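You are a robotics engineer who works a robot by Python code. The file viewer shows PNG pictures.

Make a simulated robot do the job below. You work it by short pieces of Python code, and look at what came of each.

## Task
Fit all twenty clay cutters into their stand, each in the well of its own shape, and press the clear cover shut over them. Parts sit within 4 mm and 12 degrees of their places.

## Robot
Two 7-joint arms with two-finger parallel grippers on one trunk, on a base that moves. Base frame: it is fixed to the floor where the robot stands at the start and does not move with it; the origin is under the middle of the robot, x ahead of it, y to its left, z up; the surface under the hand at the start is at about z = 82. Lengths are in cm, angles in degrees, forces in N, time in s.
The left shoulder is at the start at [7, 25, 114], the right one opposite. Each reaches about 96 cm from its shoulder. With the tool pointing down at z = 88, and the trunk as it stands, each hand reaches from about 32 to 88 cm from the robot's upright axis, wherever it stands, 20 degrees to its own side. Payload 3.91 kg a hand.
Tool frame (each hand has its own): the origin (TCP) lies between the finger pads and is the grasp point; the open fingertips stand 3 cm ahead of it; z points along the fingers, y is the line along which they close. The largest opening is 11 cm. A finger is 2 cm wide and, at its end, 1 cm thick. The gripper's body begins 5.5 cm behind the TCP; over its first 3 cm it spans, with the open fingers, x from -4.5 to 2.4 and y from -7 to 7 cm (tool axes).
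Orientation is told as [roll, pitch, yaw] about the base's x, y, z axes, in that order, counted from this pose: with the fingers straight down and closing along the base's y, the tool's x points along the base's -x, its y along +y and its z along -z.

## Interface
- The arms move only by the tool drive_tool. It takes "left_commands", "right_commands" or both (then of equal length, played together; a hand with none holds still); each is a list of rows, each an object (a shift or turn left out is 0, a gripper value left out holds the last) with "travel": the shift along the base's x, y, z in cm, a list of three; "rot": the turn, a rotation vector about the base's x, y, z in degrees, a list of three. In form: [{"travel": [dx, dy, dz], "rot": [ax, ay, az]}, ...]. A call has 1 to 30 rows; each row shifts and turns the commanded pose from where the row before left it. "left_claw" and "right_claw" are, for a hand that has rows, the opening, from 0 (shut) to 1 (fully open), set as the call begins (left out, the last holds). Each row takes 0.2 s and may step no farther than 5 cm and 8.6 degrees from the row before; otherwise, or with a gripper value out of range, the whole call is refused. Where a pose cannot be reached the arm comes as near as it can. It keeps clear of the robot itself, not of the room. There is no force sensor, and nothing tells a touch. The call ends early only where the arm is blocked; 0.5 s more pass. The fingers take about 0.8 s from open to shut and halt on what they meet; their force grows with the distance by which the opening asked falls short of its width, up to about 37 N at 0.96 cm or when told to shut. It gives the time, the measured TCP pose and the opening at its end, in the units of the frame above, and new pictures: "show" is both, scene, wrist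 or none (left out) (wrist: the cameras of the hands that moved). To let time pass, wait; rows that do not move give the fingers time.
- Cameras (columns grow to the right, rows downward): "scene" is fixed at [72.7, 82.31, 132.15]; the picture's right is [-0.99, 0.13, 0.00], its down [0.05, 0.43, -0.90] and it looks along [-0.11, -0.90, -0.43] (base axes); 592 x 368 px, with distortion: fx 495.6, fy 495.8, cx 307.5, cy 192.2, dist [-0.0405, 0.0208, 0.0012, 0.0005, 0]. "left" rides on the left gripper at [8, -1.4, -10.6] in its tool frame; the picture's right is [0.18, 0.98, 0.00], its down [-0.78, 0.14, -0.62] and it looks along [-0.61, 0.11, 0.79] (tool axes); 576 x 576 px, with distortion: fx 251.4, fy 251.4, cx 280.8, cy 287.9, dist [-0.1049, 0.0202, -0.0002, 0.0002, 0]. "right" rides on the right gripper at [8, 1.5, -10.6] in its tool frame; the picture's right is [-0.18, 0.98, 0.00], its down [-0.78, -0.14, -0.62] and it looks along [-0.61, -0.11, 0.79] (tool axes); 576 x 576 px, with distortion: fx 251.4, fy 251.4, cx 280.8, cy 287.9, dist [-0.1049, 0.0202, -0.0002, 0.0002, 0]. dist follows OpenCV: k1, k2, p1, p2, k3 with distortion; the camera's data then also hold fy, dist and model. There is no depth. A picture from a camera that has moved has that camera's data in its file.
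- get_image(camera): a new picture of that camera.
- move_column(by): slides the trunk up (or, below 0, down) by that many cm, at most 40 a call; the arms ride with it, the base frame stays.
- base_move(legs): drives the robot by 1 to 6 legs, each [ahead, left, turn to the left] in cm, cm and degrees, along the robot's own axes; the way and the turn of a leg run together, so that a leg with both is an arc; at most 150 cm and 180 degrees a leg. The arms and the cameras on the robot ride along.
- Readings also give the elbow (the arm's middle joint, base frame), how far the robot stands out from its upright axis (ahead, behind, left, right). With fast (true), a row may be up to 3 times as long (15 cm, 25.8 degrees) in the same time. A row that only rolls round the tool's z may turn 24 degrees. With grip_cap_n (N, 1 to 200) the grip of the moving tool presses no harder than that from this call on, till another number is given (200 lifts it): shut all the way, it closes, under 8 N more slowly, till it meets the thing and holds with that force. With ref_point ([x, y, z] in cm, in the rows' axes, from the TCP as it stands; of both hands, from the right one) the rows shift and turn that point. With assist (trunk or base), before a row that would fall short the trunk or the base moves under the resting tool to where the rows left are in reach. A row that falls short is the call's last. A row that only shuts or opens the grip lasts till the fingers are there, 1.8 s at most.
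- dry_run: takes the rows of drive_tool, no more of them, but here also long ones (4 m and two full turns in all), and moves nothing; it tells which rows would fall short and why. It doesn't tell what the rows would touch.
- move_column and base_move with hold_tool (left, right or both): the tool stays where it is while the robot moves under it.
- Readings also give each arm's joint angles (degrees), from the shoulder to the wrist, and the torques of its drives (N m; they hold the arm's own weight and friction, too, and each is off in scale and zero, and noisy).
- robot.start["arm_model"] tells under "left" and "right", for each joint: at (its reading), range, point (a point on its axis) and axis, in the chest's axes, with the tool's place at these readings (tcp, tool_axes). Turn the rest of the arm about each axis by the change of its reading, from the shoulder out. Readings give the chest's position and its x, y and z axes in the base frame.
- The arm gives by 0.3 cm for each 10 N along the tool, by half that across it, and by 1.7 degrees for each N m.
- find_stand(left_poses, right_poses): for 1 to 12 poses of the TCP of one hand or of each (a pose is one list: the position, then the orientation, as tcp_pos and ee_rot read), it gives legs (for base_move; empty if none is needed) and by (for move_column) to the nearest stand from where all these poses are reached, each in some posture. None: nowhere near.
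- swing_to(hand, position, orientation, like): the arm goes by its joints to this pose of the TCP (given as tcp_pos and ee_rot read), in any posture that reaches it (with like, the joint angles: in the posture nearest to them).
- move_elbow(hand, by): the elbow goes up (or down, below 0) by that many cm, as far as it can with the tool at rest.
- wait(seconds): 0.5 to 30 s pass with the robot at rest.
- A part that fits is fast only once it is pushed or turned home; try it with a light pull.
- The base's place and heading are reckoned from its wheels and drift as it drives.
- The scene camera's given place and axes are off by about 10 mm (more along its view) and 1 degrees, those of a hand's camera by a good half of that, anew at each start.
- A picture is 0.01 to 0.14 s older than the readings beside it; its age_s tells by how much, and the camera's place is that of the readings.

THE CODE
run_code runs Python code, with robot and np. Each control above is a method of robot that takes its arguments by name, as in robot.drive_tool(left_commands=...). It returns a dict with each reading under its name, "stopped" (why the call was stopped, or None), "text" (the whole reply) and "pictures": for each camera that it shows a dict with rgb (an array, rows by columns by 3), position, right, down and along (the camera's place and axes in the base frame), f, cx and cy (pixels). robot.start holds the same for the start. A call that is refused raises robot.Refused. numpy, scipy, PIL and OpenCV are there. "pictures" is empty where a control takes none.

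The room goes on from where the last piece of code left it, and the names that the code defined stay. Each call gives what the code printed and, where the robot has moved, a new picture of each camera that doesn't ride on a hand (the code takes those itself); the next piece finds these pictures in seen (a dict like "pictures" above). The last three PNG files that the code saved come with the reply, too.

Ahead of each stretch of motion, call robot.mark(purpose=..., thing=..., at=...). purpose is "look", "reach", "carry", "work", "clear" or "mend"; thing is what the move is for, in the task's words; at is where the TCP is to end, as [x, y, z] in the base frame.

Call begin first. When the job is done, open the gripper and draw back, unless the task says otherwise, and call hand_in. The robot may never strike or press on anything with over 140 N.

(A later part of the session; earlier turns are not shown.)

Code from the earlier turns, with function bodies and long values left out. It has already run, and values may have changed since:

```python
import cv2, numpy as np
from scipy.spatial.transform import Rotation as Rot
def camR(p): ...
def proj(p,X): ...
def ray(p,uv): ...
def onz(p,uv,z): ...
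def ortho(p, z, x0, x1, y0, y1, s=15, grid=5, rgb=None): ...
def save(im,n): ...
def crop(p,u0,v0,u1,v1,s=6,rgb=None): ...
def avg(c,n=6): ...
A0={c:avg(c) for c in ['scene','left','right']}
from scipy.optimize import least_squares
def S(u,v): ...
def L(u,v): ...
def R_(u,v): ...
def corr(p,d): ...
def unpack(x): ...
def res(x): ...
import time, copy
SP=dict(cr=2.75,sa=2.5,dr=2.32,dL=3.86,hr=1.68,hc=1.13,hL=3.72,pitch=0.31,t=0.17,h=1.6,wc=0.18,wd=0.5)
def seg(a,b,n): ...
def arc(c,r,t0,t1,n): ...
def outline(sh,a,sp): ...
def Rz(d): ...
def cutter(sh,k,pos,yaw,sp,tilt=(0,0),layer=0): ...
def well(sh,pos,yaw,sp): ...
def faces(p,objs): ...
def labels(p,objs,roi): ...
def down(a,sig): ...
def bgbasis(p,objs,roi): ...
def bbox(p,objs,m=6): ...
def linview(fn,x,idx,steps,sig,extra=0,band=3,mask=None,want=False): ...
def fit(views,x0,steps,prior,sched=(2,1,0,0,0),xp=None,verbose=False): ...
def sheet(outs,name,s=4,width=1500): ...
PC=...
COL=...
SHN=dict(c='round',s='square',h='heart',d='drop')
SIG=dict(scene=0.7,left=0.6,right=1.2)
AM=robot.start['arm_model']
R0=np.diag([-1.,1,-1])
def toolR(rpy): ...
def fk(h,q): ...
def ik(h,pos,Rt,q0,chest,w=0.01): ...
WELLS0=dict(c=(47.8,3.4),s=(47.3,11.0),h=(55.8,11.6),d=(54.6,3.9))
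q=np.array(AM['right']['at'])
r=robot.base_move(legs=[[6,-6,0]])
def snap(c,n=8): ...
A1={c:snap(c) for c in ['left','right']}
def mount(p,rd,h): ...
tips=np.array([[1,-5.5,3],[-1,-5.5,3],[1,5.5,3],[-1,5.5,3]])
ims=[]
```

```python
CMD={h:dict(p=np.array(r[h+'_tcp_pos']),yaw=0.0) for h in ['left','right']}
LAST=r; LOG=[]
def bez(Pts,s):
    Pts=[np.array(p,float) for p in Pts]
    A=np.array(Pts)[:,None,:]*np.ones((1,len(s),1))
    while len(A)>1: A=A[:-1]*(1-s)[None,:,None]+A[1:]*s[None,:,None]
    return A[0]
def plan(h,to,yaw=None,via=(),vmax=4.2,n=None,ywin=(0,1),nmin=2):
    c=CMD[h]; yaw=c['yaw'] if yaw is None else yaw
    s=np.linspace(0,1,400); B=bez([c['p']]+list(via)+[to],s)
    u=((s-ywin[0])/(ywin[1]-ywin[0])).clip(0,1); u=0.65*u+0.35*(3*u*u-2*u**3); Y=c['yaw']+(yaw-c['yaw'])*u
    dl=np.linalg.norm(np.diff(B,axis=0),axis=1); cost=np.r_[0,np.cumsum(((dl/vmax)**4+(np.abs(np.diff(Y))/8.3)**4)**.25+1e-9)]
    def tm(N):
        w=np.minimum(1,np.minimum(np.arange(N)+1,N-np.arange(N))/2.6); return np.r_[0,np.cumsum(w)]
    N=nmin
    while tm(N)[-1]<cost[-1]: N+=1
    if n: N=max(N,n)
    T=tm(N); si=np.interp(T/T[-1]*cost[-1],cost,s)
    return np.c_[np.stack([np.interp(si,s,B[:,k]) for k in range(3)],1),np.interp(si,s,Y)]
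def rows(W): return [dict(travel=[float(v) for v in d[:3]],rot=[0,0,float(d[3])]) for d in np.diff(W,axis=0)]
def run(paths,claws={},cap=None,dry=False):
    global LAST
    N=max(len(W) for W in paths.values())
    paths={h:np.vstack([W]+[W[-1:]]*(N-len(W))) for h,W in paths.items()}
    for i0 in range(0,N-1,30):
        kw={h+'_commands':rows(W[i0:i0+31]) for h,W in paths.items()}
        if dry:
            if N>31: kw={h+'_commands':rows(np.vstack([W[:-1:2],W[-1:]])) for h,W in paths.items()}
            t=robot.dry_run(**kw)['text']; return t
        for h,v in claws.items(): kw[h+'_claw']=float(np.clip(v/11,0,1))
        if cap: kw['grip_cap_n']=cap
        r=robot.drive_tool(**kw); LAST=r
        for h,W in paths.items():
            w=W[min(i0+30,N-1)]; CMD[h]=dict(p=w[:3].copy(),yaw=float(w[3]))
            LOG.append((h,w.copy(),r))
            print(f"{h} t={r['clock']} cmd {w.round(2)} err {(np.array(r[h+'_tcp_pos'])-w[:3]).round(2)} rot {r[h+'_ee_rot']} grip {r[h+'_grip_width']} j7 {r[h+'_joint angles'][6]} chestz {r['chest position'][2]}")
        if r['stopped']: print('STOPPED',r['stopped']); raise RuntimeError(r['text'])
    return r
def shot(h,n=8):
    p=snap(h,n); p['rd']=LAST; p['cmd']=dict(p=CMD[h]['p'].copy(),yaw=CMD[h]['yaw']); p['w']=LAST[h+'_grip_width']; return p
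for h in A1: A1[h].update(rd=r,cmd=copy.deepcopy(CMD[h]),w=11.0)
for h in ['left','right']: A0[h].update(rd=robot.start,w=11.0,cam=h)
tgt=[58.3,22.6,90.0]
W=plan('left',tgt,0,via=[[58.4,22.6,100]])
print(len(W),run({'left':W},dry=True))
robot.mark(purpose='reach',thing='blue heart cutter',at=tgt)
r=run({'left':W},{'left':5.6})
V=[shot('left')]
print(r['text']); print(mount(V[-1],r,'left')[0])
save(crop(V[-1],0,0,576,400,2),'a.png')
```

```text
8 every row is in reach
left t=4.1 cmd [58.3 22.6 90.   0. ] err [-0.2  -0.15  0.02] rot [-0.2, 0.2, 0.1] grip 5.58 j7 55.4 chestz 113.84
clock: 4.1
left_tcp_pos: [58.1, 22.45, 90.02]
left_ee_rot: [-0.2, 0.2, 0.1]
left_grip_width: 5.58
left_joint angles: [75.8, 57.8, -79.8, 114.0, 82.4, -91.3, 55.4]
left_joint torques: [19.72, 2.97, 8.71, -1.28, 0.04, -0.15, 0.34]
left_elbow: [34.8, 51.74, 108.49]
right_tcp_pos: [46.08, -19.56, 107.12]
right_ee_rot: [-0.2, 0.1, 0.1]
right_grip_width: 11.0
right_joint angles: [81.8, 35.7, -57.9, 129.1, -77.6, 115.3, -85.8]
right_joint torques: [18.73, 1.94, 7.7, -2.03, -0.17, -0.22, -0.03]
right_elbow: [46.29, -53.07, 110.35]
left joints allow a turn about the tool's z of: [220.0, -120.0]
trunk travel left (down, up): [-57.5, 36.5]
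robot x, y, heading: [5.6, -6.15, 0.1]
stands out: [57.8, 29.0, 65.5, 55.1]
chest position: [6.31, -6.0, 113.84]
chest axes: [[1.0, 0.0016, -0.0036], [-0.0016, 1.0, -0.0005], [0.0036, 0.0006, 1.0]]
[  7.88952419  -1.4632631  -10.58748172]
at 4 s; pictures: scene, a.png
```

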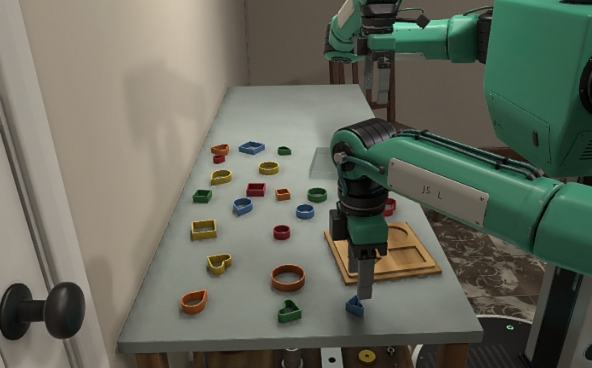

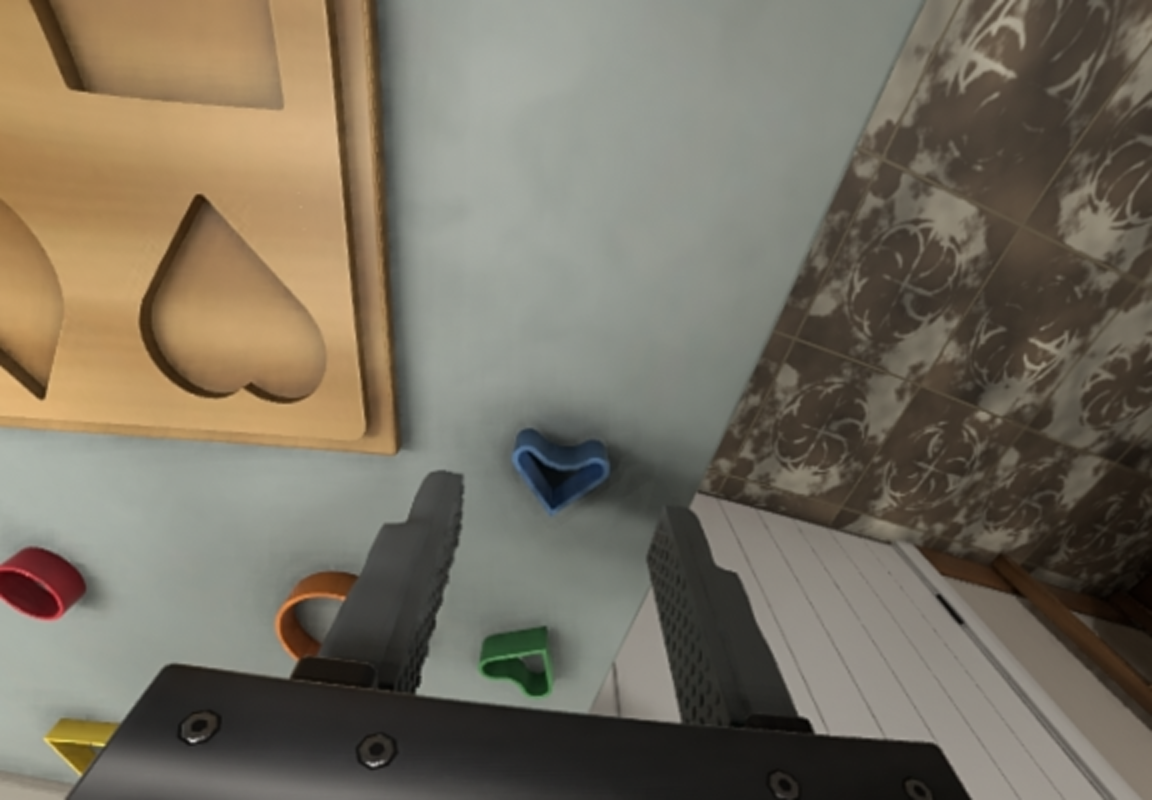

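```python
def orth(R):
    U,S_,Vt=np.linalg.svd(R); return U@Vt
NOM={'left':(np.array([7.97,-1.44,-10.58]),orth(np.array([[0.179,0.9838,0],[-0.7752,0.141,-0.6158],[-0.6058,0.1102,0.788]]))),
     'right':(np.array([7.97,1.46,-10.58]),orth(np.array([[-0.179,0.9838,0],[-0.7752,-0.141,-0.6158],[-0.6058,-0.1102,0.788]])))}
G=dict(SP); G.update(pitch=0.30,zt=82.0,zw=83.0)
PRI=dict(cr=.3,sa=.3,dr=.3,dL=.3,hr=.3,hc=.3,hL=.3,pitch=.05,t=.1,h=.3,wc=.15,wd=.3,zt=1,zw=1)
G0=dict(G)
MNT={'left':np.array([-0.13,-0.15,0.98,0.39,0.02,-0.29]),'right':np.array([0.04,0.14,-0.35,0.32,-0.07,-0.05]),'scene':np.array([0.44,-0.24,-0.34,0.75,1.1,-0.27])}
ODO=np.zeros(3)
WL={'c':[47.8,3.4,3.8],'s':[47.3,11.0,3.8],'h':[55.8,11.6,183.8],'d':[54.6,3.9,3.8]}
A0['scene']['cam']='scene'
for c in A0: A0[c]['old']=True
def toolpose(p,nz=None):
    tn,Rn=NOM[p['cam']]; Rt=camR(p).T@Rn; t=p['position']-Rt@tn
    nz=p.get('nz',np.zeros(6)) if nz is None else nz
    return t+nz[:3],Rot.from_rotvec(np.radians(nz[3:])).as_matrix()@Rt
def campose(p,mnt=None,nz=None,odo=None):
    c=p['cam']; m=MNT[c] if mnt is None else mnt; dR=Rot.from_rotvec(np.radians(m[3:])).as_matrix()
    if c=='scene': R=camR(p); pos=p['position']+R.T@m[:3]; R=dR@R
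    else:
        t,Rt=toolpose(p,nz); tn,Rn=NOM[c]; pos=t+Rt@(tn+Rn.T@m[:3]); R=dR@Rn@Rt.T
        if p.get('old'):
            o=ODO if odo is None else odo; Q=Rz(o[2]); pos=Q@pos+[o[0],o[1],0]; R=R@Q.T
    return pos,R
def cam(p):
    q=dict(p); q['position'],R=campose(p); q['right'],q['down'],q['along']=R; return q
def toolcam(p,c=None):
    c=c or p['cam']; m=MNT[c]; tn,Rn=NOM[c]; q=dict(p); q['position']=tn+Rn.T@m[:3]
    q['right'],q['down'],q['along']=Rot.from_rotvec(np.radians(m[3:])).as_matrix()@Rn; return q
def fmask(p,grow=2):
    if p['cam']=='scene': return None
    q=toolcam(p); m=np.zeros((576,576),np.uint8); w=p['w']/2+0.02
    for s in(-1,1):
        for (z0,z1,th) in[(0.3,3.0,1.05),(-4.5,0.8,1.75)]:
            B=np.array([[x,s*y,z] for x in(-1.02,1.02) for y in(w,w+th) for z in(z0,z1)])
            cv2.fillConvexPoly(m,cv2.convexHull(np.round(proj(q,B)).astype(np.int32)),1)
    poly={'left':[(0,400),(20,365),(60,312),(200,325),(480,355),(576,440),(576,576),(0,576)],'right':[(0,500),(80,390),(105,350),(460,308),(490,370),(576,500),(576,576),(0,576)]}[p['cam']]
    cv2.fillPoly(m,[np.array(poly,np.int32)],1)
    return cv2.dilate(m,np.ones((2*grow+1,2*grow+1)))>0
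SHP=dict(c=['cr'],s=['sa'],d=['dr','dL'],h=['hr','hc','hL'])
def skeys(n): return SHP[n[-1]]+['wc','wd'] if n[0]=='W' else SHP[n[0]]+['pitch','t','h']
def mkobj(n,x,sp):
    if n[0]=='W':
        o=well(n[1],x[:3],x[5],sp); o['R']=Rot.from_rotvec(np.radians([x[3],x[4],0])).as_matrix()@o['R']; return o
    return cutter(n[0],int(n[1]),x[:3],x[5],sp,x[3:5])
def nominal(n):
    v=WL[n[1]] if n[0]=='W' else PC[n]
    return np.array([v[0],v[1],G['zw'] if n[0]=='W' else G['zt'],0,0,v[2]])
def visible(p,n,minf=0.85):
    q=cam(p); o=mkobj(n,nominal(n),G); U=proj(q,np.c_[o['i'],np.full(len(o['i']),o['h'])]@o['R'].T+o['pos']); H,Wd=p['rgb'].shape[:2]
    d=camR(q)@(o['pos']-q['position'])
    if d[2]<=0 or np.hypot(d[0],d[1])/d[2]>1.5: return False
    ok=(U[:,0]>2)&(U[:,0]<Wd-3)&(U[:,1]>2)&(U[:,1]<H-3); m=fmask(p)
    if m is not None: ok[ok]&=~m[U[ok,1].astype(int),U[ok,0].astype(int)]
    return ok.mean()>=minf
def meas(p,n,coarse=(3,2,1,1,0,0)):
    q=cam(p); x0=nominal(n); m=fmask(p); sig=SIG[p['cam']]; px=np.linalg.norm(x0[:3]-q['position'])/q['f']; rd=n in('Wc',) or n[0]=='c'
    f1=lambda x:(q,[mkobj(n,[x[0],x[1],x0[2],0,0,x0[5] if rd else x[2]],G)])
    x,_,o,_=fit([dict(fn=f1,sig=sig,mask=m)],x0[[0,1,5]],[.4*px,.4*px,12*px],[1,1,15],sched=coarse)
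    ks=skeys(n); th=np.r_[x[0],x[1],x0[2],0,0,x0[5] if rd else x[2],[G[k] for k in ks]]
    f2=lambda x:(q,[mkobj(n,x,{**G,**dict(zip(ks,x[6:]))})])
    st=np.r_[.35*px,.35*px,.5*px,12*px,12*px,10*px,[(.35*px if k!='pitch' else .12*px) for k in ks]]
    pr=np.r_[2,2,1,2,2,1e-3 if rd else 15,[(.15 if k!='pitch' else .03) for k in ks]]
    th,sd,o,H=fit([dict(fn=f2,sig=sig,mask=m)],th,st,pr,sched=(0,0,0))
    Sg=np.linalg.inv(H)+np.diag(np.r_[.15*px,.15*px,.15*px,1,1,1e3 if rd else 4*px,[(.12*px if k!='pitch' else 0) for k in ks]]**2)
    return dict(p=p,n=n,th=th,Li=np.linalg.inv(np.linalg.cholesky(Sg)),cp=q['position'],cR=camR(q),ks=ks,out=o[0])
TIPS=[('left',11,[1,-5.5,3],(182.4,230.3)),('left',11,[-1,-5.5,3],(184.5,259.3)),('left',11,[1,5.5,3],(374.9,259.3)),('left',11,[-1,5.5,3],(363.4,284.2)),
      ('right',11,[1,-5.5,3],(190.8,263.8)),('right',11,[-1,-5.5,3],(201.2,286.6)),('right',11,[1,5.5,3],(365.9,233.2)),('right',11,[-1,5.5,3],(366.0,260.8))]
def BA(MS,nzs=(0.08,0.1),pr=True):
    global ODO
    views=[]; [views.append(m['p']) for m in MS if not any(m['p'] is v for v in views)]
    objs=sorted({m['n'] for m in MS}); gk=list(PRI); cs=['left','right','scene']
    x0=np.r_[[G[k] for k in gk],np.concatenate([MNT[c] for c in cs]),ODO,np.concatenate([v.get('nz',np.zeros(6)) for v in views]),np.concatenate([nominal(n)[[0,1,5]] for n in objs])]
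    ng=len(gk); iv=ng+21; io=iv+6*len(views); vi=[[i for i,v in enumerate(views) if v is m['p']][0] for m in MS]
    def res(x,sp=None):
        g=dict(zip(gk,x)); mn={c:x[ng+6*i:ng+6*i+6] for i,c in enumerate(cs)}; odo=x[ng+18:ng+21]
        cp=[campose(v,mn[v['cam']],x[iv+6*i:iv+6*i+6],odo) for i,v in enumerate(views)]; out=[]
        for m,i in zip(MS,vi):
            j=io+3*objs.index(m['n']); pos,R=cp[i]; Q=m['cR'].T@R
            X=m['cp']+Q@(np.array([x[j],x[j+1],g['zw'] if m['n'][0]=='W' else g['zt']])-pos); rv=np.degrees([Q[2,1]-Q[1,2],Q[0,2]-Q[2,0],Q[1,0]-Q[0,1]])/2
            out.append(m['Li']@(np.r_[X,rv[0],rv[1],x[j+2]+rv[2],[g[k] for k in m['ks']]]-m['th']))
            if sp is not None: sp.append((len(out[-1]),list(range(ng+21))+list(range(iv+6*i,iv+6*i+6))+[j,j+1,j+2]))
        n0=len(out)
        for c,w,X,uv in TIPS:
            q=dict(A0[c]); tn,Rn=NOM[c]; q['position']=tn+Rn.T@mn[c][:3]; q['right'],q['down'],q['along']=Rot.from_rotvec(np.radians(mn[c][3:])).as_matrix()@Rn
            out.append((proj(q,np.array(X,float))-uv)/1.0)
        out.append(np.array([(g[k]-G0[k])/PRI[k] for k in gk]))
        for c in cs: out.append(mn[c]/([.5,.5,.9,.6,.6,.6] if c!='scene' else [1,1,1.5,1,1,1]))
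        out.append(odo/[.3,.3,.3]); out.append((x[iv:io].reshape(-1,6)/([nzs[0]]*3+[nzs[1]]*3)).ravel()); out.append((x[io:]-x0[io:])/50)
        return np.concatenate(out) if sp is None else out
    s=least_squares(res,x0,loss='soft_l1',f_scale=1.5,max_nfev=12); x=s.x; sd=np.sqrt(np.diag(np.linalg.inv(s.jac.T@s.jac)))
    G.update(dict(zip(gk,x)))
    for i,c in enumerate(cs): MNT[c]=x[ng+6*i:ng+6*i+6]
    ODO=x[ng+18:ng+21]
    for i,v in enumerate(views): v['nz']=x[iv+6*i:iv+6*i+6]
    for i,n in enumerate(objs):
        (WL if n[0]=='W' else PC)[n[1] if n[0]=='W' else n]=list(x[io+3*i:io+3*i+3])
    if pr:
        print({k:f'{G[k]:.3f}±{sd[i]:.3f}' for i,k in enumerate(gk)})
        for i,c in enumerate(cs): print(c,MNT[c].round(2),sd[ng+6*i:ng+6*i+6].round(2))
        print('odo',ODO.round(2)); [print(v['cam'],v['nz'].round(2)) for v in views]
        o=res(x,[]); print('chi',[(m['p']['cam'][0],m['n'],round(float(np.linalg.norm(q)),1)) for m,q in zip(MS,o) if np.linalg.norm(q)>5],'tips',np.concatenate(o[len(MS):len(MS)+len(TIPS)]).round(1))
        print({k:np.round(v,2).tolist() for k,v in WL.items()})
t0=time.time()
ALL=['W'+k for k in WL]+list(PC)
VS=[A0['scene'],A0['left'],A0['right'],A1['left'],A1['right'],V[0]]
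MS=[meas(p,n) for p in VS for n in ALL if visible(p,n) and not (p['cam']=='scene' and n in('h1','d4'))]
print(len(MS),time.time()-t0); BA(MS); print(time.time()-t0)
sheet([m['out'] for m in MS if m['p'] is V[0]],'a.png',3)
sheet([m['out'] for m in MS if m['p'] is A1['right'] or m['p'] is A1['left']],'b.png',3)
```

```text
61 26.81011152267456
{'cr': '2.764±0.009', 'sa': '2.535±0.012', 'dr': '2.340±0.012', 'dL': '3.926±0.017', 'hr': '1.640±0.007', 'hc': '1.194±0.007', 'hL': '3.838±0.009', 'pitch': '0.291±0.002', 't': '0.117±0.008', 'h': '1.609±0.007', 'wc': '0.198±0.008', 'wd': '0.559±0.010', 'zt': '81.554±0.080', 'zw': '82.598±0.079'}
left [ 0.1  -0.39  1.27  0.16  0.14 -0.26] [0.05 0.05 0.08 0.12 0.12 0.13]
right [ 0.19 -0.43 -0.2   0.02  0.15 -0.43] [0.05 0.06 0.09 0.12 0.12 0.13]
scene [ 0.04  0.16 -0.09  0.71  0.68 -0.45] [0.2  0.1  0.08 0.04 0.13 0.08]
odo [ 0.03 -0.04  0.06]
scene [ 0.  0.  0. -0. -0.  0.]
left [-0.04 -0.02 -0.05 -0.05 -0.01 -0.07]
right [ 0.05  0.01  0.12 -0.   -0.01  0.02]
left [ 0.04  0.05 -0.06  0.01 -0.    0.03]
right [ 0.13 -0.15  0.06 -0.01 -0.01 -0.04]
left [-0.08  0.11 -0.05  0.05  0.01  0.03]
chi [('s', 's2', 7.3), ('r', 'Wc', 6.2), ('r', 'Wh', 9.2), ('r', 'c2', 8.7), ('l', 'd1', 5.4), ('r', 'Wd', 8.1), ('r', 'c2', 5.2), ('r', 'c1', 5.1), ('l', 'h4', 10.9)] tips [-0.6 -1.2 -0.8  1.   0.6  0.1 -0.4  2.   0.2  0.6  1.2  1.9 -0.1  1.8
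 -0.5  2.2]
{'c': [47.57, 3.56, 3.8], 's': [47.07, 11.16, 4.21], 'h': [55.68, 11.65, 183.54], 'd': [54.39, 3.9, 4.05]}
32.014080286026
at 4 s; pictures: a.png, b.png
```

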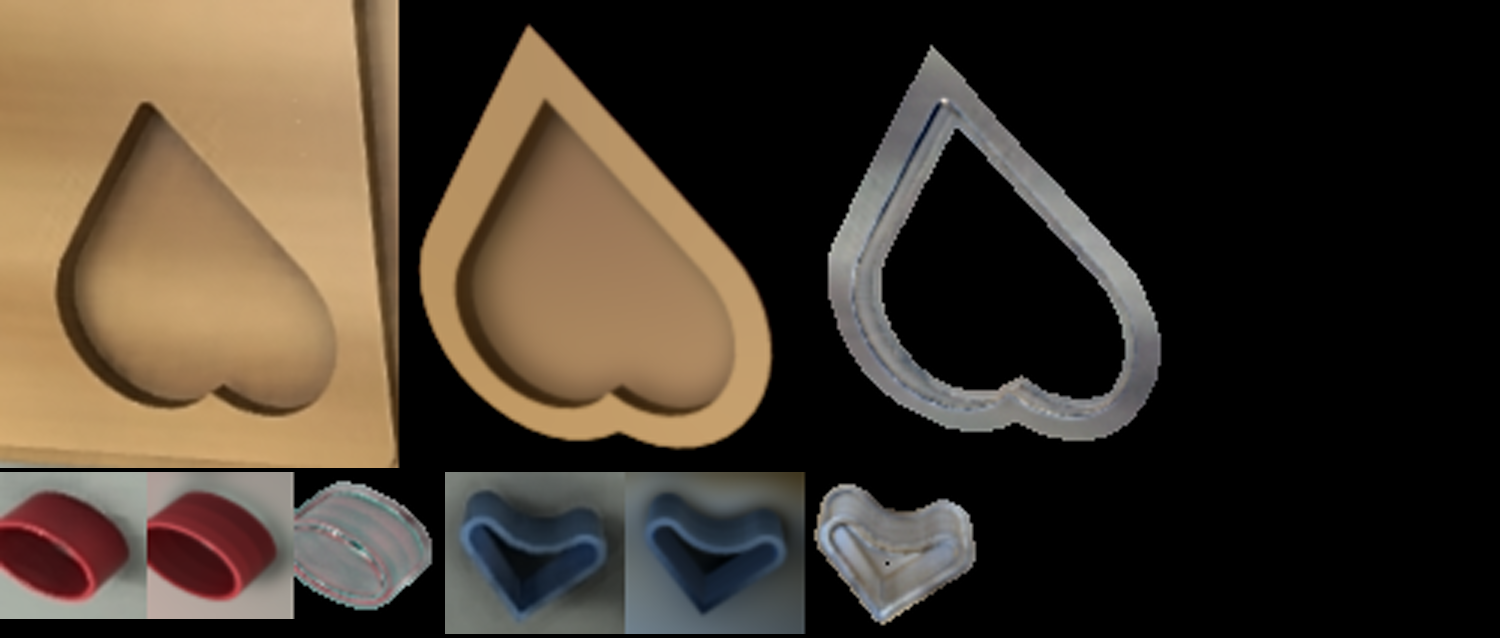

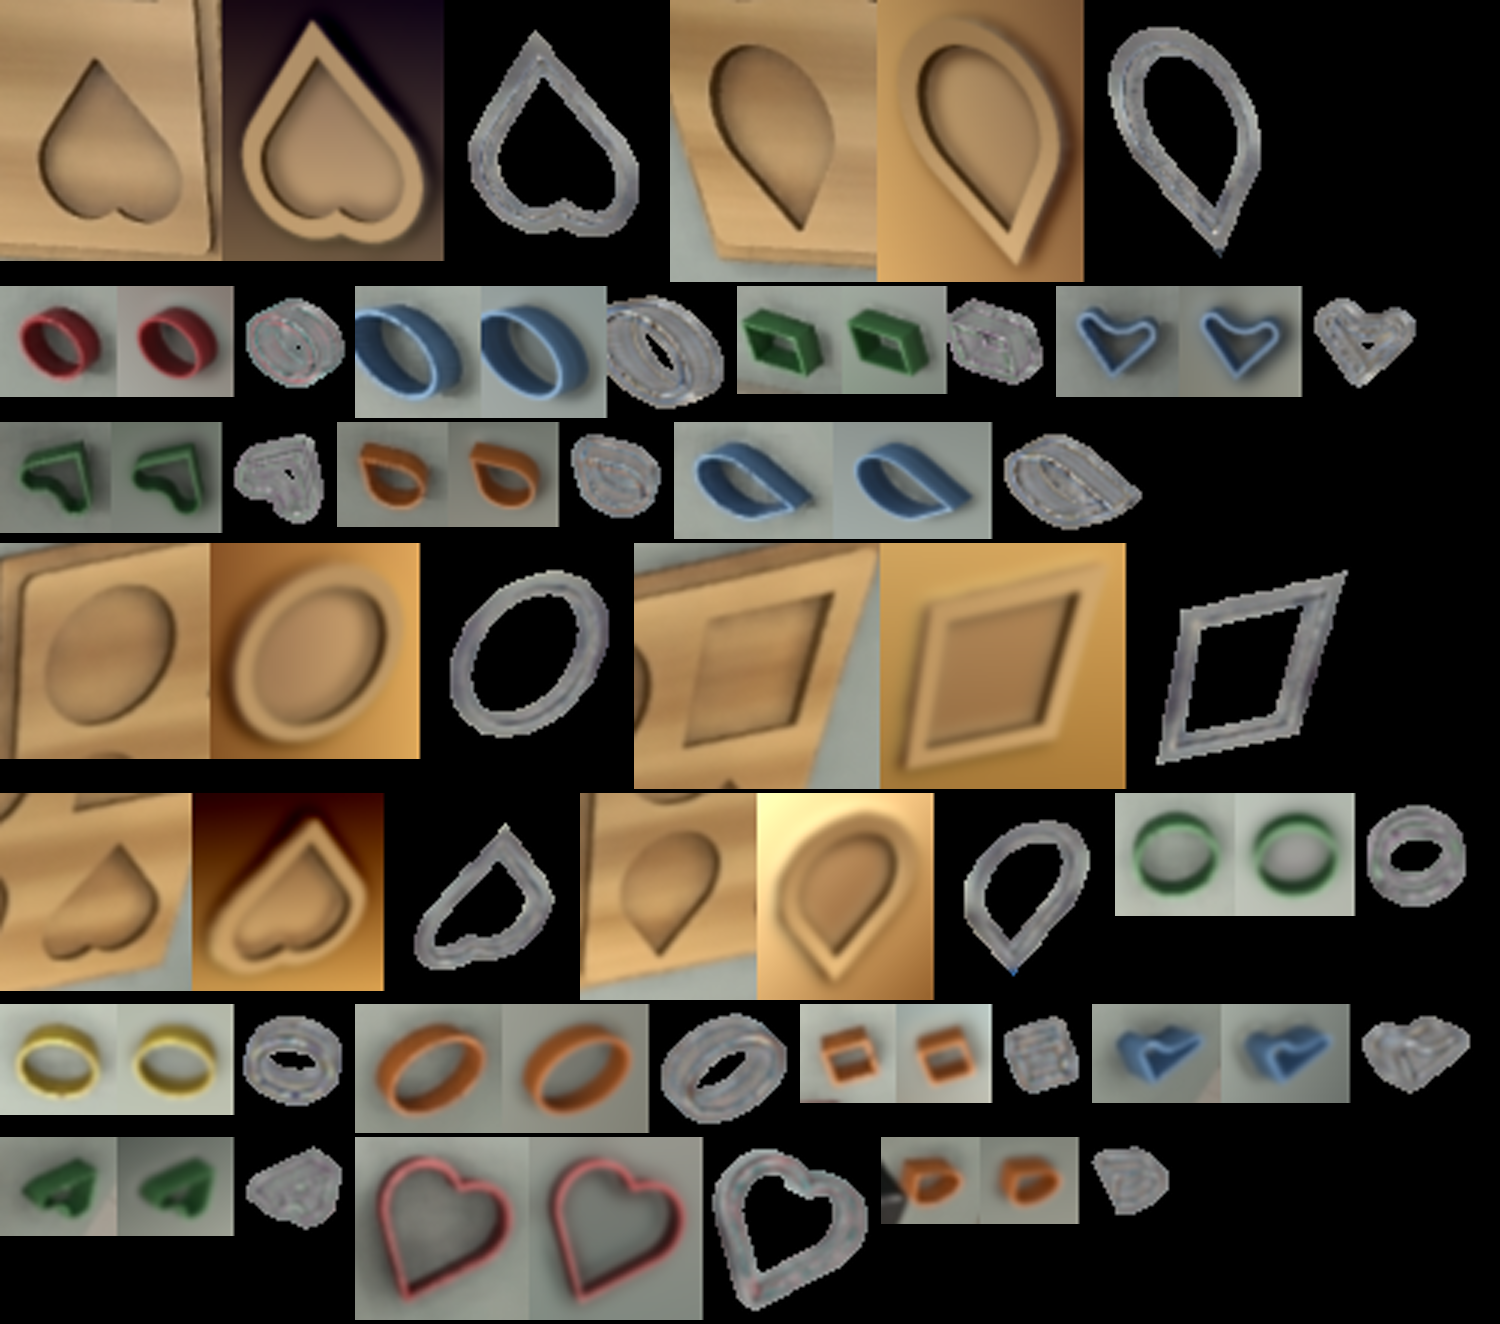

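```python
MS=[meas(p,n,coarse=(1,0)) for p in VS for n in ALL if visible(p,n) and not (p['cam']=='scene' and n in('h1','d4'))]
BA(MS)
m=[m for m in MS if m['p'] is V[0] and m['n']=='h4'][0]
print(m['th'].round(3),m['ks']); sheet([m['out']],'a.png',8)
print({k:np.round(v,2).tolist() for k,v in PC.items()})
for p in VS[3:]:
    t,R=toolpose(p); t0_,_=toolpose(p,np.zeros(6)); h=p['cam']
    print(h,'BA-cam',(t-t0_).round(2),'BA-read',(t-p['rd'][h+'_tcp_pos']).round(2),'BA-cmd',(t-p['cmd']['p']).round(2),Rot.from_matrix(R@R0).as_euler('xyz',degrees=True).round(2))
```

```text
{'cr': '2.782±0.010', 'sa': '2.538±0.012', 'dr': '2.349±0.012', 'dL': '3.938±0.017', 'hr': '1.644±0.007', 'hc': '1.201±0.006', 'hL': '3.866±0.009', 'pitch': '0.292±0.002', 't': '0.110±0.008', 'h': '1.626±0.008', 'wc': '0.189±0.008', 'wd': '0.564±0.009', 'zt': '81.681±0.075', 'zw': '82.691±0.075'}
left [ 0.14 -0.37  1.25  0.19  0.31 -0.29] [0.05 0.05 0.07 0.12 0.12 0.12]
right [ 0.15 -0.33 -0.24  0.07  0.06 -0.52] [0.05 0.05 0.09 0.12 0.11 0.12]
scene [-0.08  0.05 -0.12  0.67  0.57 -0.54] [0.2  0.1  0.07 0.04 0.12 0.08]
odo [-0.07 -0.03 -0.  ]
scene [-0. -0.  0. -0. -0.  0.]
left [ 0.02 -0.   -0.02 -0.01 -0.04  0.  ]
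right [-0.03  0.    0.07 -0.03 -0.07  0.03]
left [ 0.06  0.06 -0.03 -0.    0.01 -0.01]
right [ 0.01 -0.23  0.02  0.02  0.06 -0.04]
left [-0.08  0.06 -0.02  0.01  0.01  0.01]
chi [('r', 'Wh', 5.5), ('r', 'c2', 6.2), ('r', 'Wh', 5.2), ('r', 'Wd', 6.0)] tips [-0.5 -1.4 -0.6  0.7  0.5 -0.4 -0.4  1.5  0.7 -1.1  1.6  0.2 -0.  -0.2
 -0.5  0.3]
{'c': [47.56, 3.53, 3.8], 's': [47.05, 11.11, 4.16], 'h': [55.67, 11.61, 183.41], 'd': [54.34, 3.85, 3.98]}
[58.175 22.605 81.587  0.227 -0.878 -0.434  1.687  1.218  3.87   0.302
  0.153  1.593] ['hr', 'hc', 'hL', 'pitch', 't', 'h']
{'c4': [68.38, -1.19, 11.79], 'c3': [62.88, -9.07, 19.81], 'c2': [59.33, -16.53, 5.02], 'c1': [69.31, -33.28, 11.78], 'c0': [68.45, 13.9, -16.67], 's4': [66.91, -17.83, 9.37], 's3': [84.93, -19.61, -13.59], 's2': [72.81, -21.33, -8.82], 's1': [83.64, -4.58, 6.01], 's0': [73.28, -48.41, 51.19], 'h4': [58.14, 22.53, -0.59], 'h3': [69.52, 22.28, 154.45], 'h2': [79.77, 8.3, -32.92], 'h1': [82.1, -47.85, -9.37], 'h0': [45.27, -8.67, -29.56], 'd4': [83.17, -40.9, -163.0], 'd3': [64.78, -44.86, 149.01], 'd2': [83.86, 18.51, -132.75], 'd1': [75.91, -13.7, 74.94], 'd0': [80.98, -29.91, 50.6]}
left BA-cam [ 0.06  0.06 -0.03] BA-read [ 0.01 -0.14 -0.09] BA-cmd [ 0.01 -0.14 -0.09] [-0.05  0.05  0.11]
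right BA-cam [ 0.01 -0.23  0.02] BA-read [ 0.06 -0.11  0.02] BA-cmd [ 0.06 -0.11  0.02] [-0.12  0.16  0.06]
left BA-cam [-0.08  0.06 -0.02] BA-read [-0.    0.04 -0.02] BA-cmd [-0.2  -0.11  0.  ] [-0.04  0.27 -0.04]
at 4 s; pictures: a.png
```

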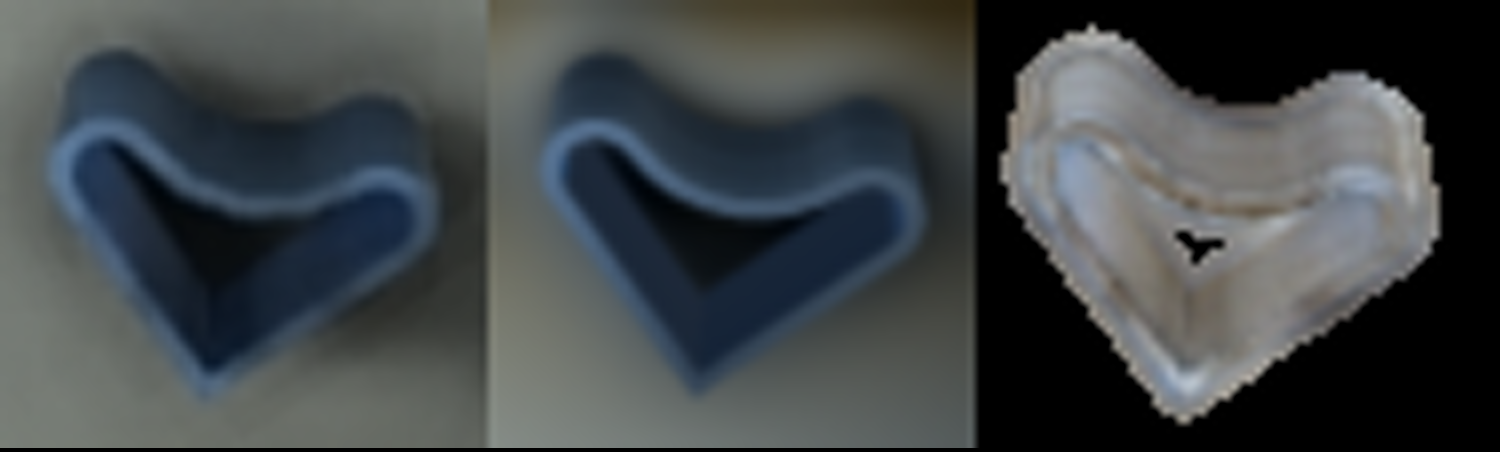

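```python
G.update(t=0.15,pitch=0.298,h=1.6)
def nm(n): return f'{COL[n]} {SHN[n[0]]} cutter'
def bias(p):
    t,R=toolpose(p); e=Rot.from_matrix(R@R0).as_euler('xyz',degrees=True)
    return t-p['cmd']['p'],(e[2]-p['cmd']['yaw']+180)%360-180
b,by=bias(V[0]); tgt=np.array([58.15+0.2,22.58,81.65+3.8])-b
robot.mark(purpose='reach',thing=nm('h4'),at=tgt.round(1).tolist())
r=run({'left':plan('left',tgt,-0.5,nmin=3)})
p=shot('left'); V.append(p)
def fit_table(p,n,free_z=True,sched=(2,1,0,0,0)):
    q=cam(p); x0=nominal(n); px=np.linalg.norm(x0[:3]-q['position'])/q['f']
    f=lambda x:(q,[mkobj(n,[x[0],x[1],x[2],0,0,x[3] if n[0]!='c' else 0],G)])
    x,sd,o,_=fit([dict(fn=f,sig=SIG[p['cam']],mask=fmask(p))],x0[[0,1,2,5]],[.4*px,.4*px,.6*px,12*px],[1,1,.1 if free_z else 1e-3,15 if n[0]!='c' else 1e-3],sched=sched)
    t,R=toolpose(p); return x,sd,o,R.T@(x[:3]-t)
x,sd,o,rel=fit_table(p,'h4'); print(x.round(2),sd.round(3),rel.round(2))
save(crop(p,180,170,380,330,5),'a.png'); sheet(o,'b.png',5)
```

```text
left t=5.2 cmd [58.55 22.69 85.45 -0.5 ] err [-0.06 -0.11  0.  ] rot [-0.2, 0.4, -0.5] grip 5.58 j7 54.0 chestz 113.84
[58.08 22.51 81.81 -1.63] [0.018 0.006 0.028 0.227] [0.42 0.03 3.65]
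at 5 s; pictures: scene, a.png, b.png
```

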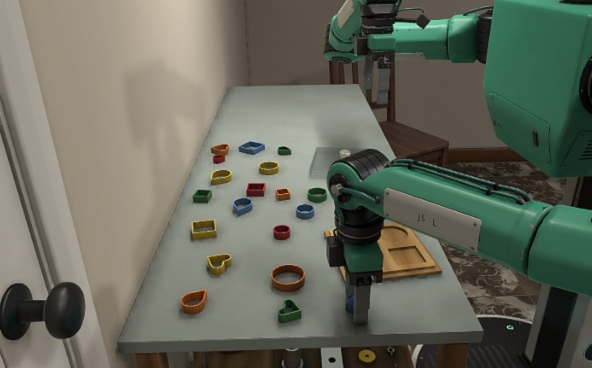

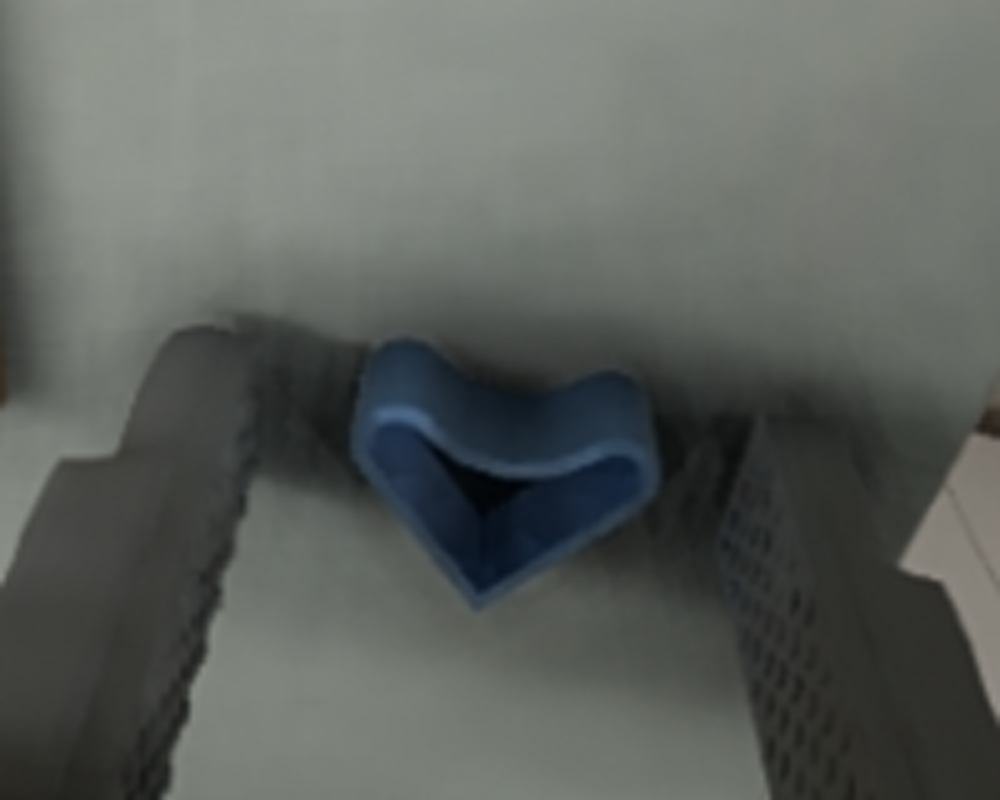

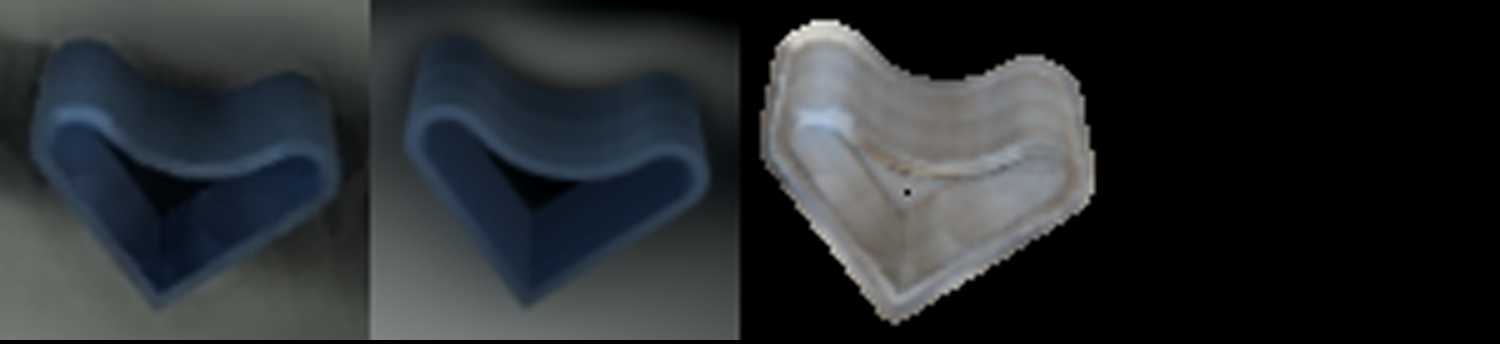

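```python
def hold(h,n=1): 
    c=CMD[h]; return np.tile(np.r_[c['p'],c['yaw']],(n+1,1))
r=run({'left':hold('left')},{'left':0},cap=10)
pg=shot('left')
x,sd,o,rel=fit_table(pg,'h4'); print(x.round(2),sd.round(3),rel.round(2))
save(crop(pg,180,170,380,330,5),'a.png')
assert 2.9<r['left_grip_width']<3.6
c=CMD['left']['p']; yawp=-0.5+(WL['h'][2]-360-x[3])
tgt=np.array([WL['h'][0],WL['h'][1],G['zw']+3.8+2.0])-toolR([0,0,yawp])@np.r_[rel[:2],0]-b*[1,1,0]
W=plan('left',tgt,yawp,via=[c+[0,0,7],tgt+[0,0,4]],ywin=(0.06,0.95))
print(len(W),tgt,yawp,run({'left':W},dry=True))
```

```text
left t=7.1 cmd [58.55 22.69 85.45 -0.5 ] err [-0.11 -0.1  -0.03] rot [0.1, 0.3, -0.4] grip 3.36 j7 54.1 chestz 113.84
[58.18 22.49 81.65 -0.35] [0.033 0.009 0.049 0.351] [0.29 0.01 3.77]
25 [55.58340813 11.71093857 88.49085939] -176.74246439247324 every row is in reach
at 7 s; pictures: scene, a.png
```

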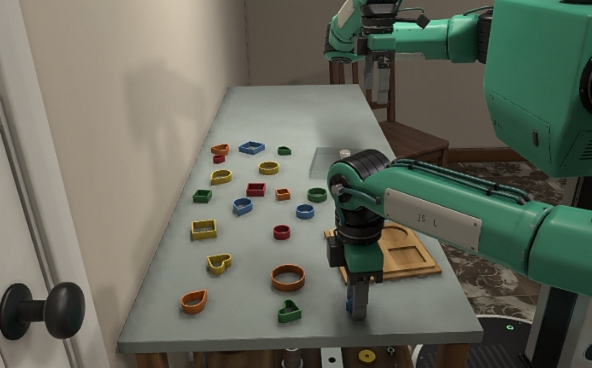

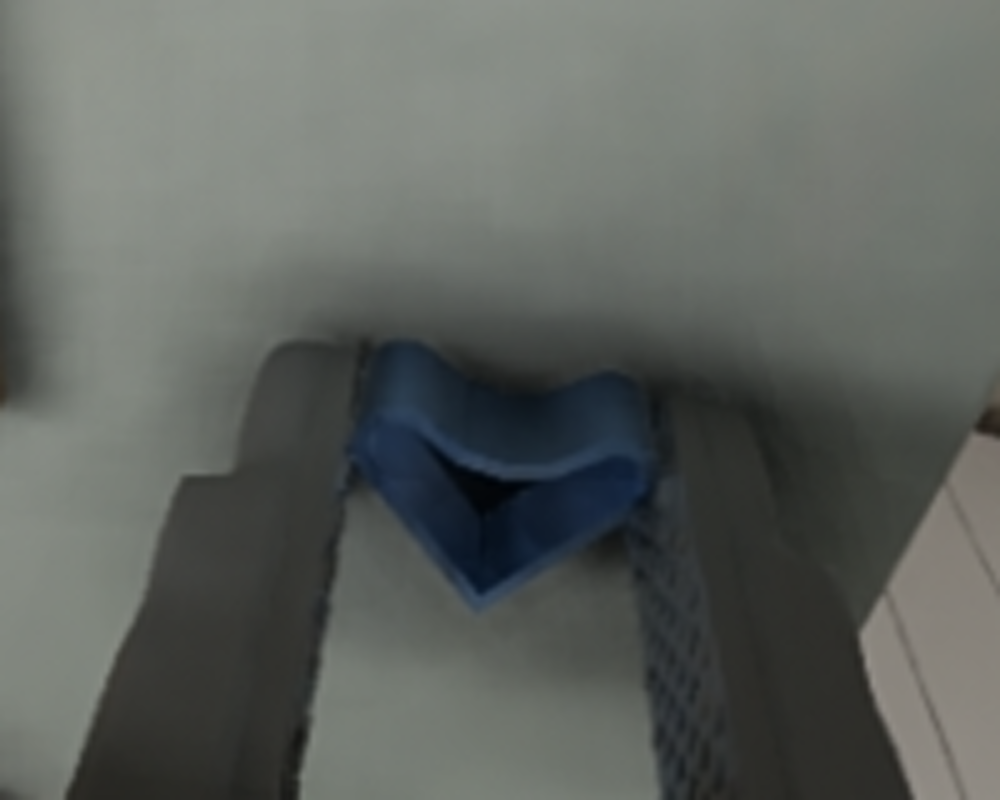

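```python
robot.mark(purpose='carry',thing=nm('h4'),at=(tgt-[0,0,2]).round(1).tolist())
r=run({'left':W})
ph=shot('left'); V.append(ph)
save(crop(ph,60,0,500,380,3),'a.png')
```

```text
left t=12.3 cmd [  55.58   11.71   88.49 -176.74] err [ 0.02 -0.09  0.14] rot [0.0, -0.1, -176.7] grip 3.36 j7 -105.0 chestz 114.02
at 12 s; pictures: scene, a.png
```

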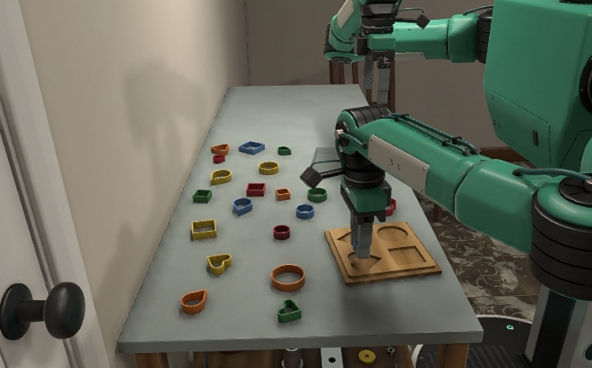

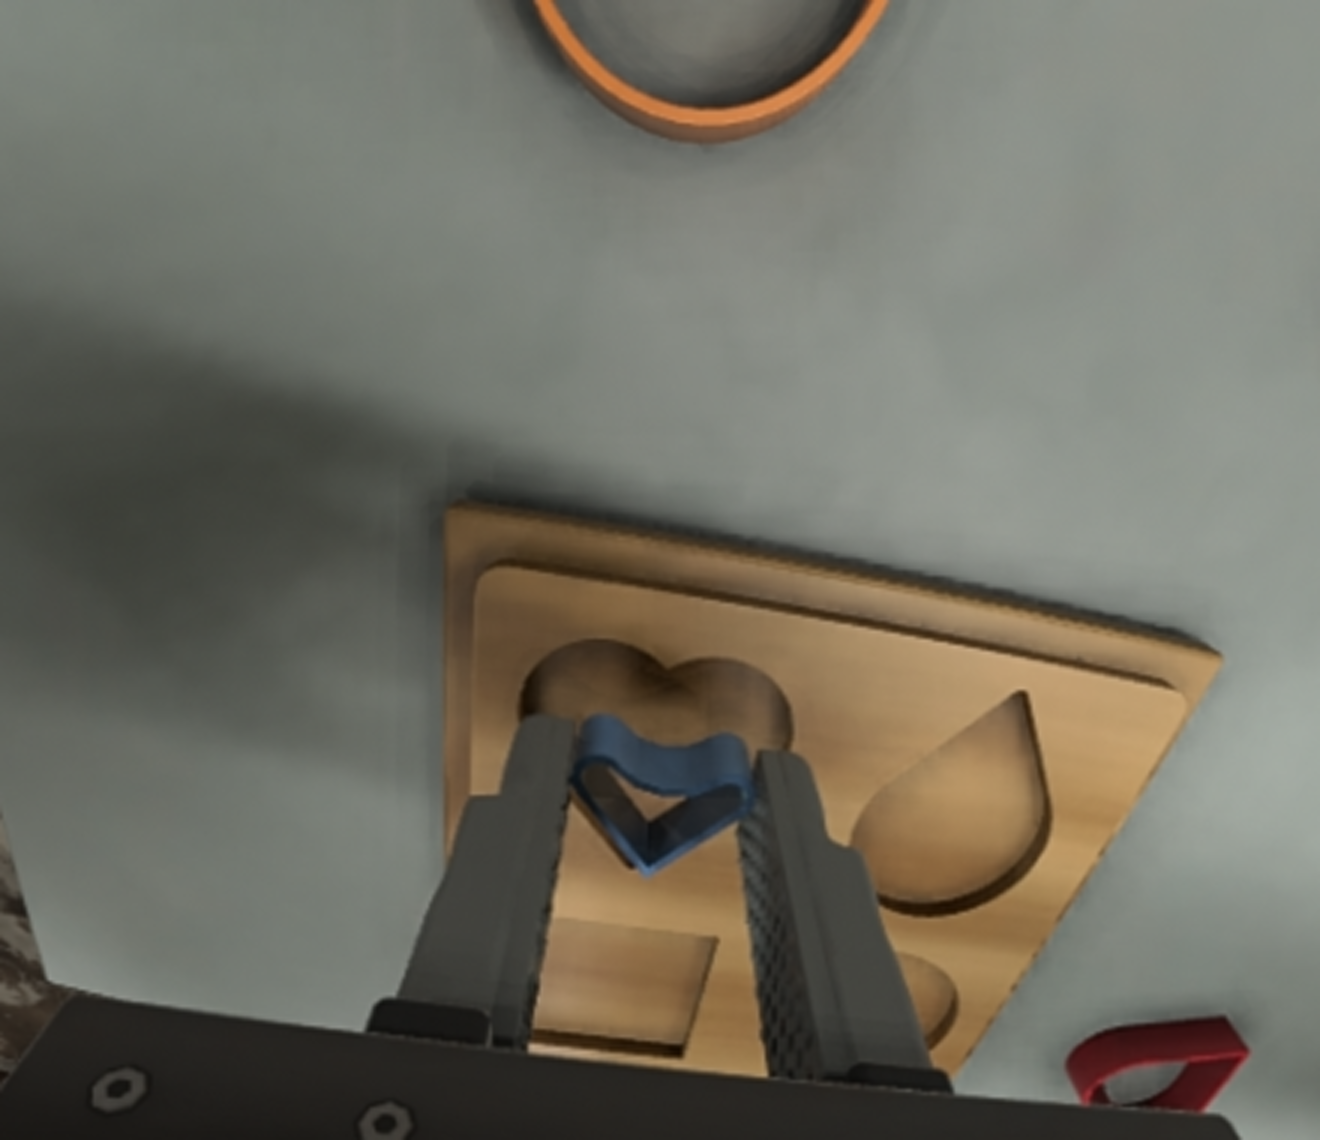

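```python
_fmask=fmask
def hullmask(q,o,grow=3):
    m=np.zeros(q['rgb'].shape[:2],np.uint8)
    U=np.concatenate([proj(q,np.c_[o['o'],np.full(len(o['o']),z)]@o['R'].T+o['pos']) for z in(0,o['h'])])
    cv2.fillConvexPoly(m,cv2.convexHull(np.round(U).astype(np.int32)),1); return cv2.dilate(m,np.ones((2*grow+1,2*grow+1)))>0
def heldobj(p,n,e,sp=None):
    # e: x,y,z in the tool frame, tilts and yaw in the yawed hand frame
    t,R=toolpose(p); o=cutter(n[0],int(n[1]),(0,0,0),e[5],sp or G,e[3:5],layer=1); o['R']=R@R0@o['R']; o['pos']=t+R@np.array(e[:3]); return o
def fmask(p,grow=2,held=True):
    m=_fmask(p,grow)
    if held and p.get('held'): m=m|hullmask(cam(p),heldobj(p,*p['held']))
    return m
ph['held']=('h4',np.r_[rel,0,0,0.1])
G0.update(t=0.15,pitch=.3,h=1.6); PRI.update(t=0.004)
new=[meas(ph,n) for n in['Wh','Wd','Ws','c0','h0']]+[meas(V[1],'h4',coarse=(1,0))]
sheet([m['out'] for m in new],'a.png',3)
for m in new: print(m['n'],m['th'].round(2))
MS+=new; BA(MS)
def report(p):
    t,R=toolpose(p); t0_,_=toolpose(p,np.zeros(6)); h=p['cam']
    print(h,'BA-cam',(t-t0_).round(2),'BA-read',(t-p['rd'][h+'_tcp_pos']).round(2),'BA-cmd',(t-p['cmd']['p']).round(2),Rot.from_matrix(R@R0).as_euler('xyz',degrees=True).round(2))
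for p in V: report(p)
```

```text
Wh [ 55.58  11.64  82.66  -0.79  -1.25 180.56   1.66   1.13   3.86   0.22
   0.64]
Wd [54.15  4.01 82.67  0.85 -0.47  3.69  2.34  3.94  0.19  0.58]
Ws [46.93 11.13 82.66 -0.87 -1.38  4.28  2.52  0.17  0.52]
c0 [ 68.35  13.94  81.75   1.25   0.13 -16.67   2.77   0.3    0.12   1.61]
h0 [ 45.2   -8.36  81.68   0.74   0.39 -30.32   1.61   1.24   3.86   0.3
   0.12   1.56]
h4 [58.17 22.53 81.71  0.52  0.   -1.54  1.66  1.23  4.02  0.3   0.15  1.53]
{'cr': '2.782±0.008', 'sa': '2.544±0.011', 'dr': '2.343±0.009', 'dL': '3.939±0.012', 'hr': '1.646±0.006', 'hc': '1.203±0.006', 'hL': '3.869±0.008', 'pitch': '0.292±0.002', 't': '0.130±0.006', 'h': '1.616±0.008', 'wc': '0.188±0.007', 'wd': '0.569±0.007', 'zt': '81.707±0.067', 'zw': '82.707±0.066'}
left [ 0.14 -0.4   1.2   0.29  0.25 -0.28] [0.04 0.04 0.06 0.09 0.11 0.11]
right [ 0.16 -0.33 -0.26  0.07  0.1  -0.53] [0.05 0.05 0.08 0.12 0.11 0.12]
scene [-0.1   0.04 -0.15  0.68  0.54 -0.56] [0.18 0.09 0.06 0.04 0.12 0.07]
odo [-0.1   0.04 -0.04]
scene [-0.  0. -0.  0. -0. -0.]
left [ 0.01 -0.02 -0.01 -0.02 -0.01 -0.03]
right [-0.02  0.03  0.07 -0.03 -0.07  0.05]
left [ 0.05  0.07 -0.03 -0.01  0.03 -0.09]
right [-0.01 -0.18  0.03  0.02  0.07 -0.06]
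left [-0.07  0.06 -0.02  0.01  0.02 -0.02]
left [ 0.06 -0.04 -0.01 -0.04  0.05  0.12]
left [-0.02  0.02 -0.01 -0.    0.    0.04]
chi [('s', 'd1', 5.0), ('r', 'Wh', 6.1), ('r', 'c2', 6.5), ('r', 'Wh', 5.5), ('r', 'Wd', 5.5), ('l', 'Wh', 8.2), ('l', 'h0', 5.4), ('l', 'h4', 6.0)] tips [-0.4 -1.1 -0.5  0.9  0.  -0.1 -0.8  1.6  0.7 -1.   1.7  0.2 -0.2 -0.1
 -0.7  0.3]
{'c': [47.54, 3.58, 3.8], 's': [47.02, 11.13, 4.23], 'h': [55.65, 11.61, 183.07], 'd': [54.28, 3.93, 3.85]}
left BA-cam [-0.07  0.06 -0.02] BA-read [ 0.    0.05 -0.01] BA-cmd [-0.2  -0.1   0.01] [-0.05  0.27 -0.07]
left BA-cam [-0.02  0.02 -0.01] BA-read [ 0.02 -0.08 -0.01] BA-cmd [-0.04 -0.19 -0.01] [-0.21  0.37 -0.54]
left BA-cam [ 0.06 -0.04 -0.01] BA-read [ 0.11 -0.03 -0.09] BA-cmd [ 0.13 -0.13  0.05] [ 3.0000e-02 -1.2000e-01 -1.7666e+02]
at 12 s; pictures: a.png
```

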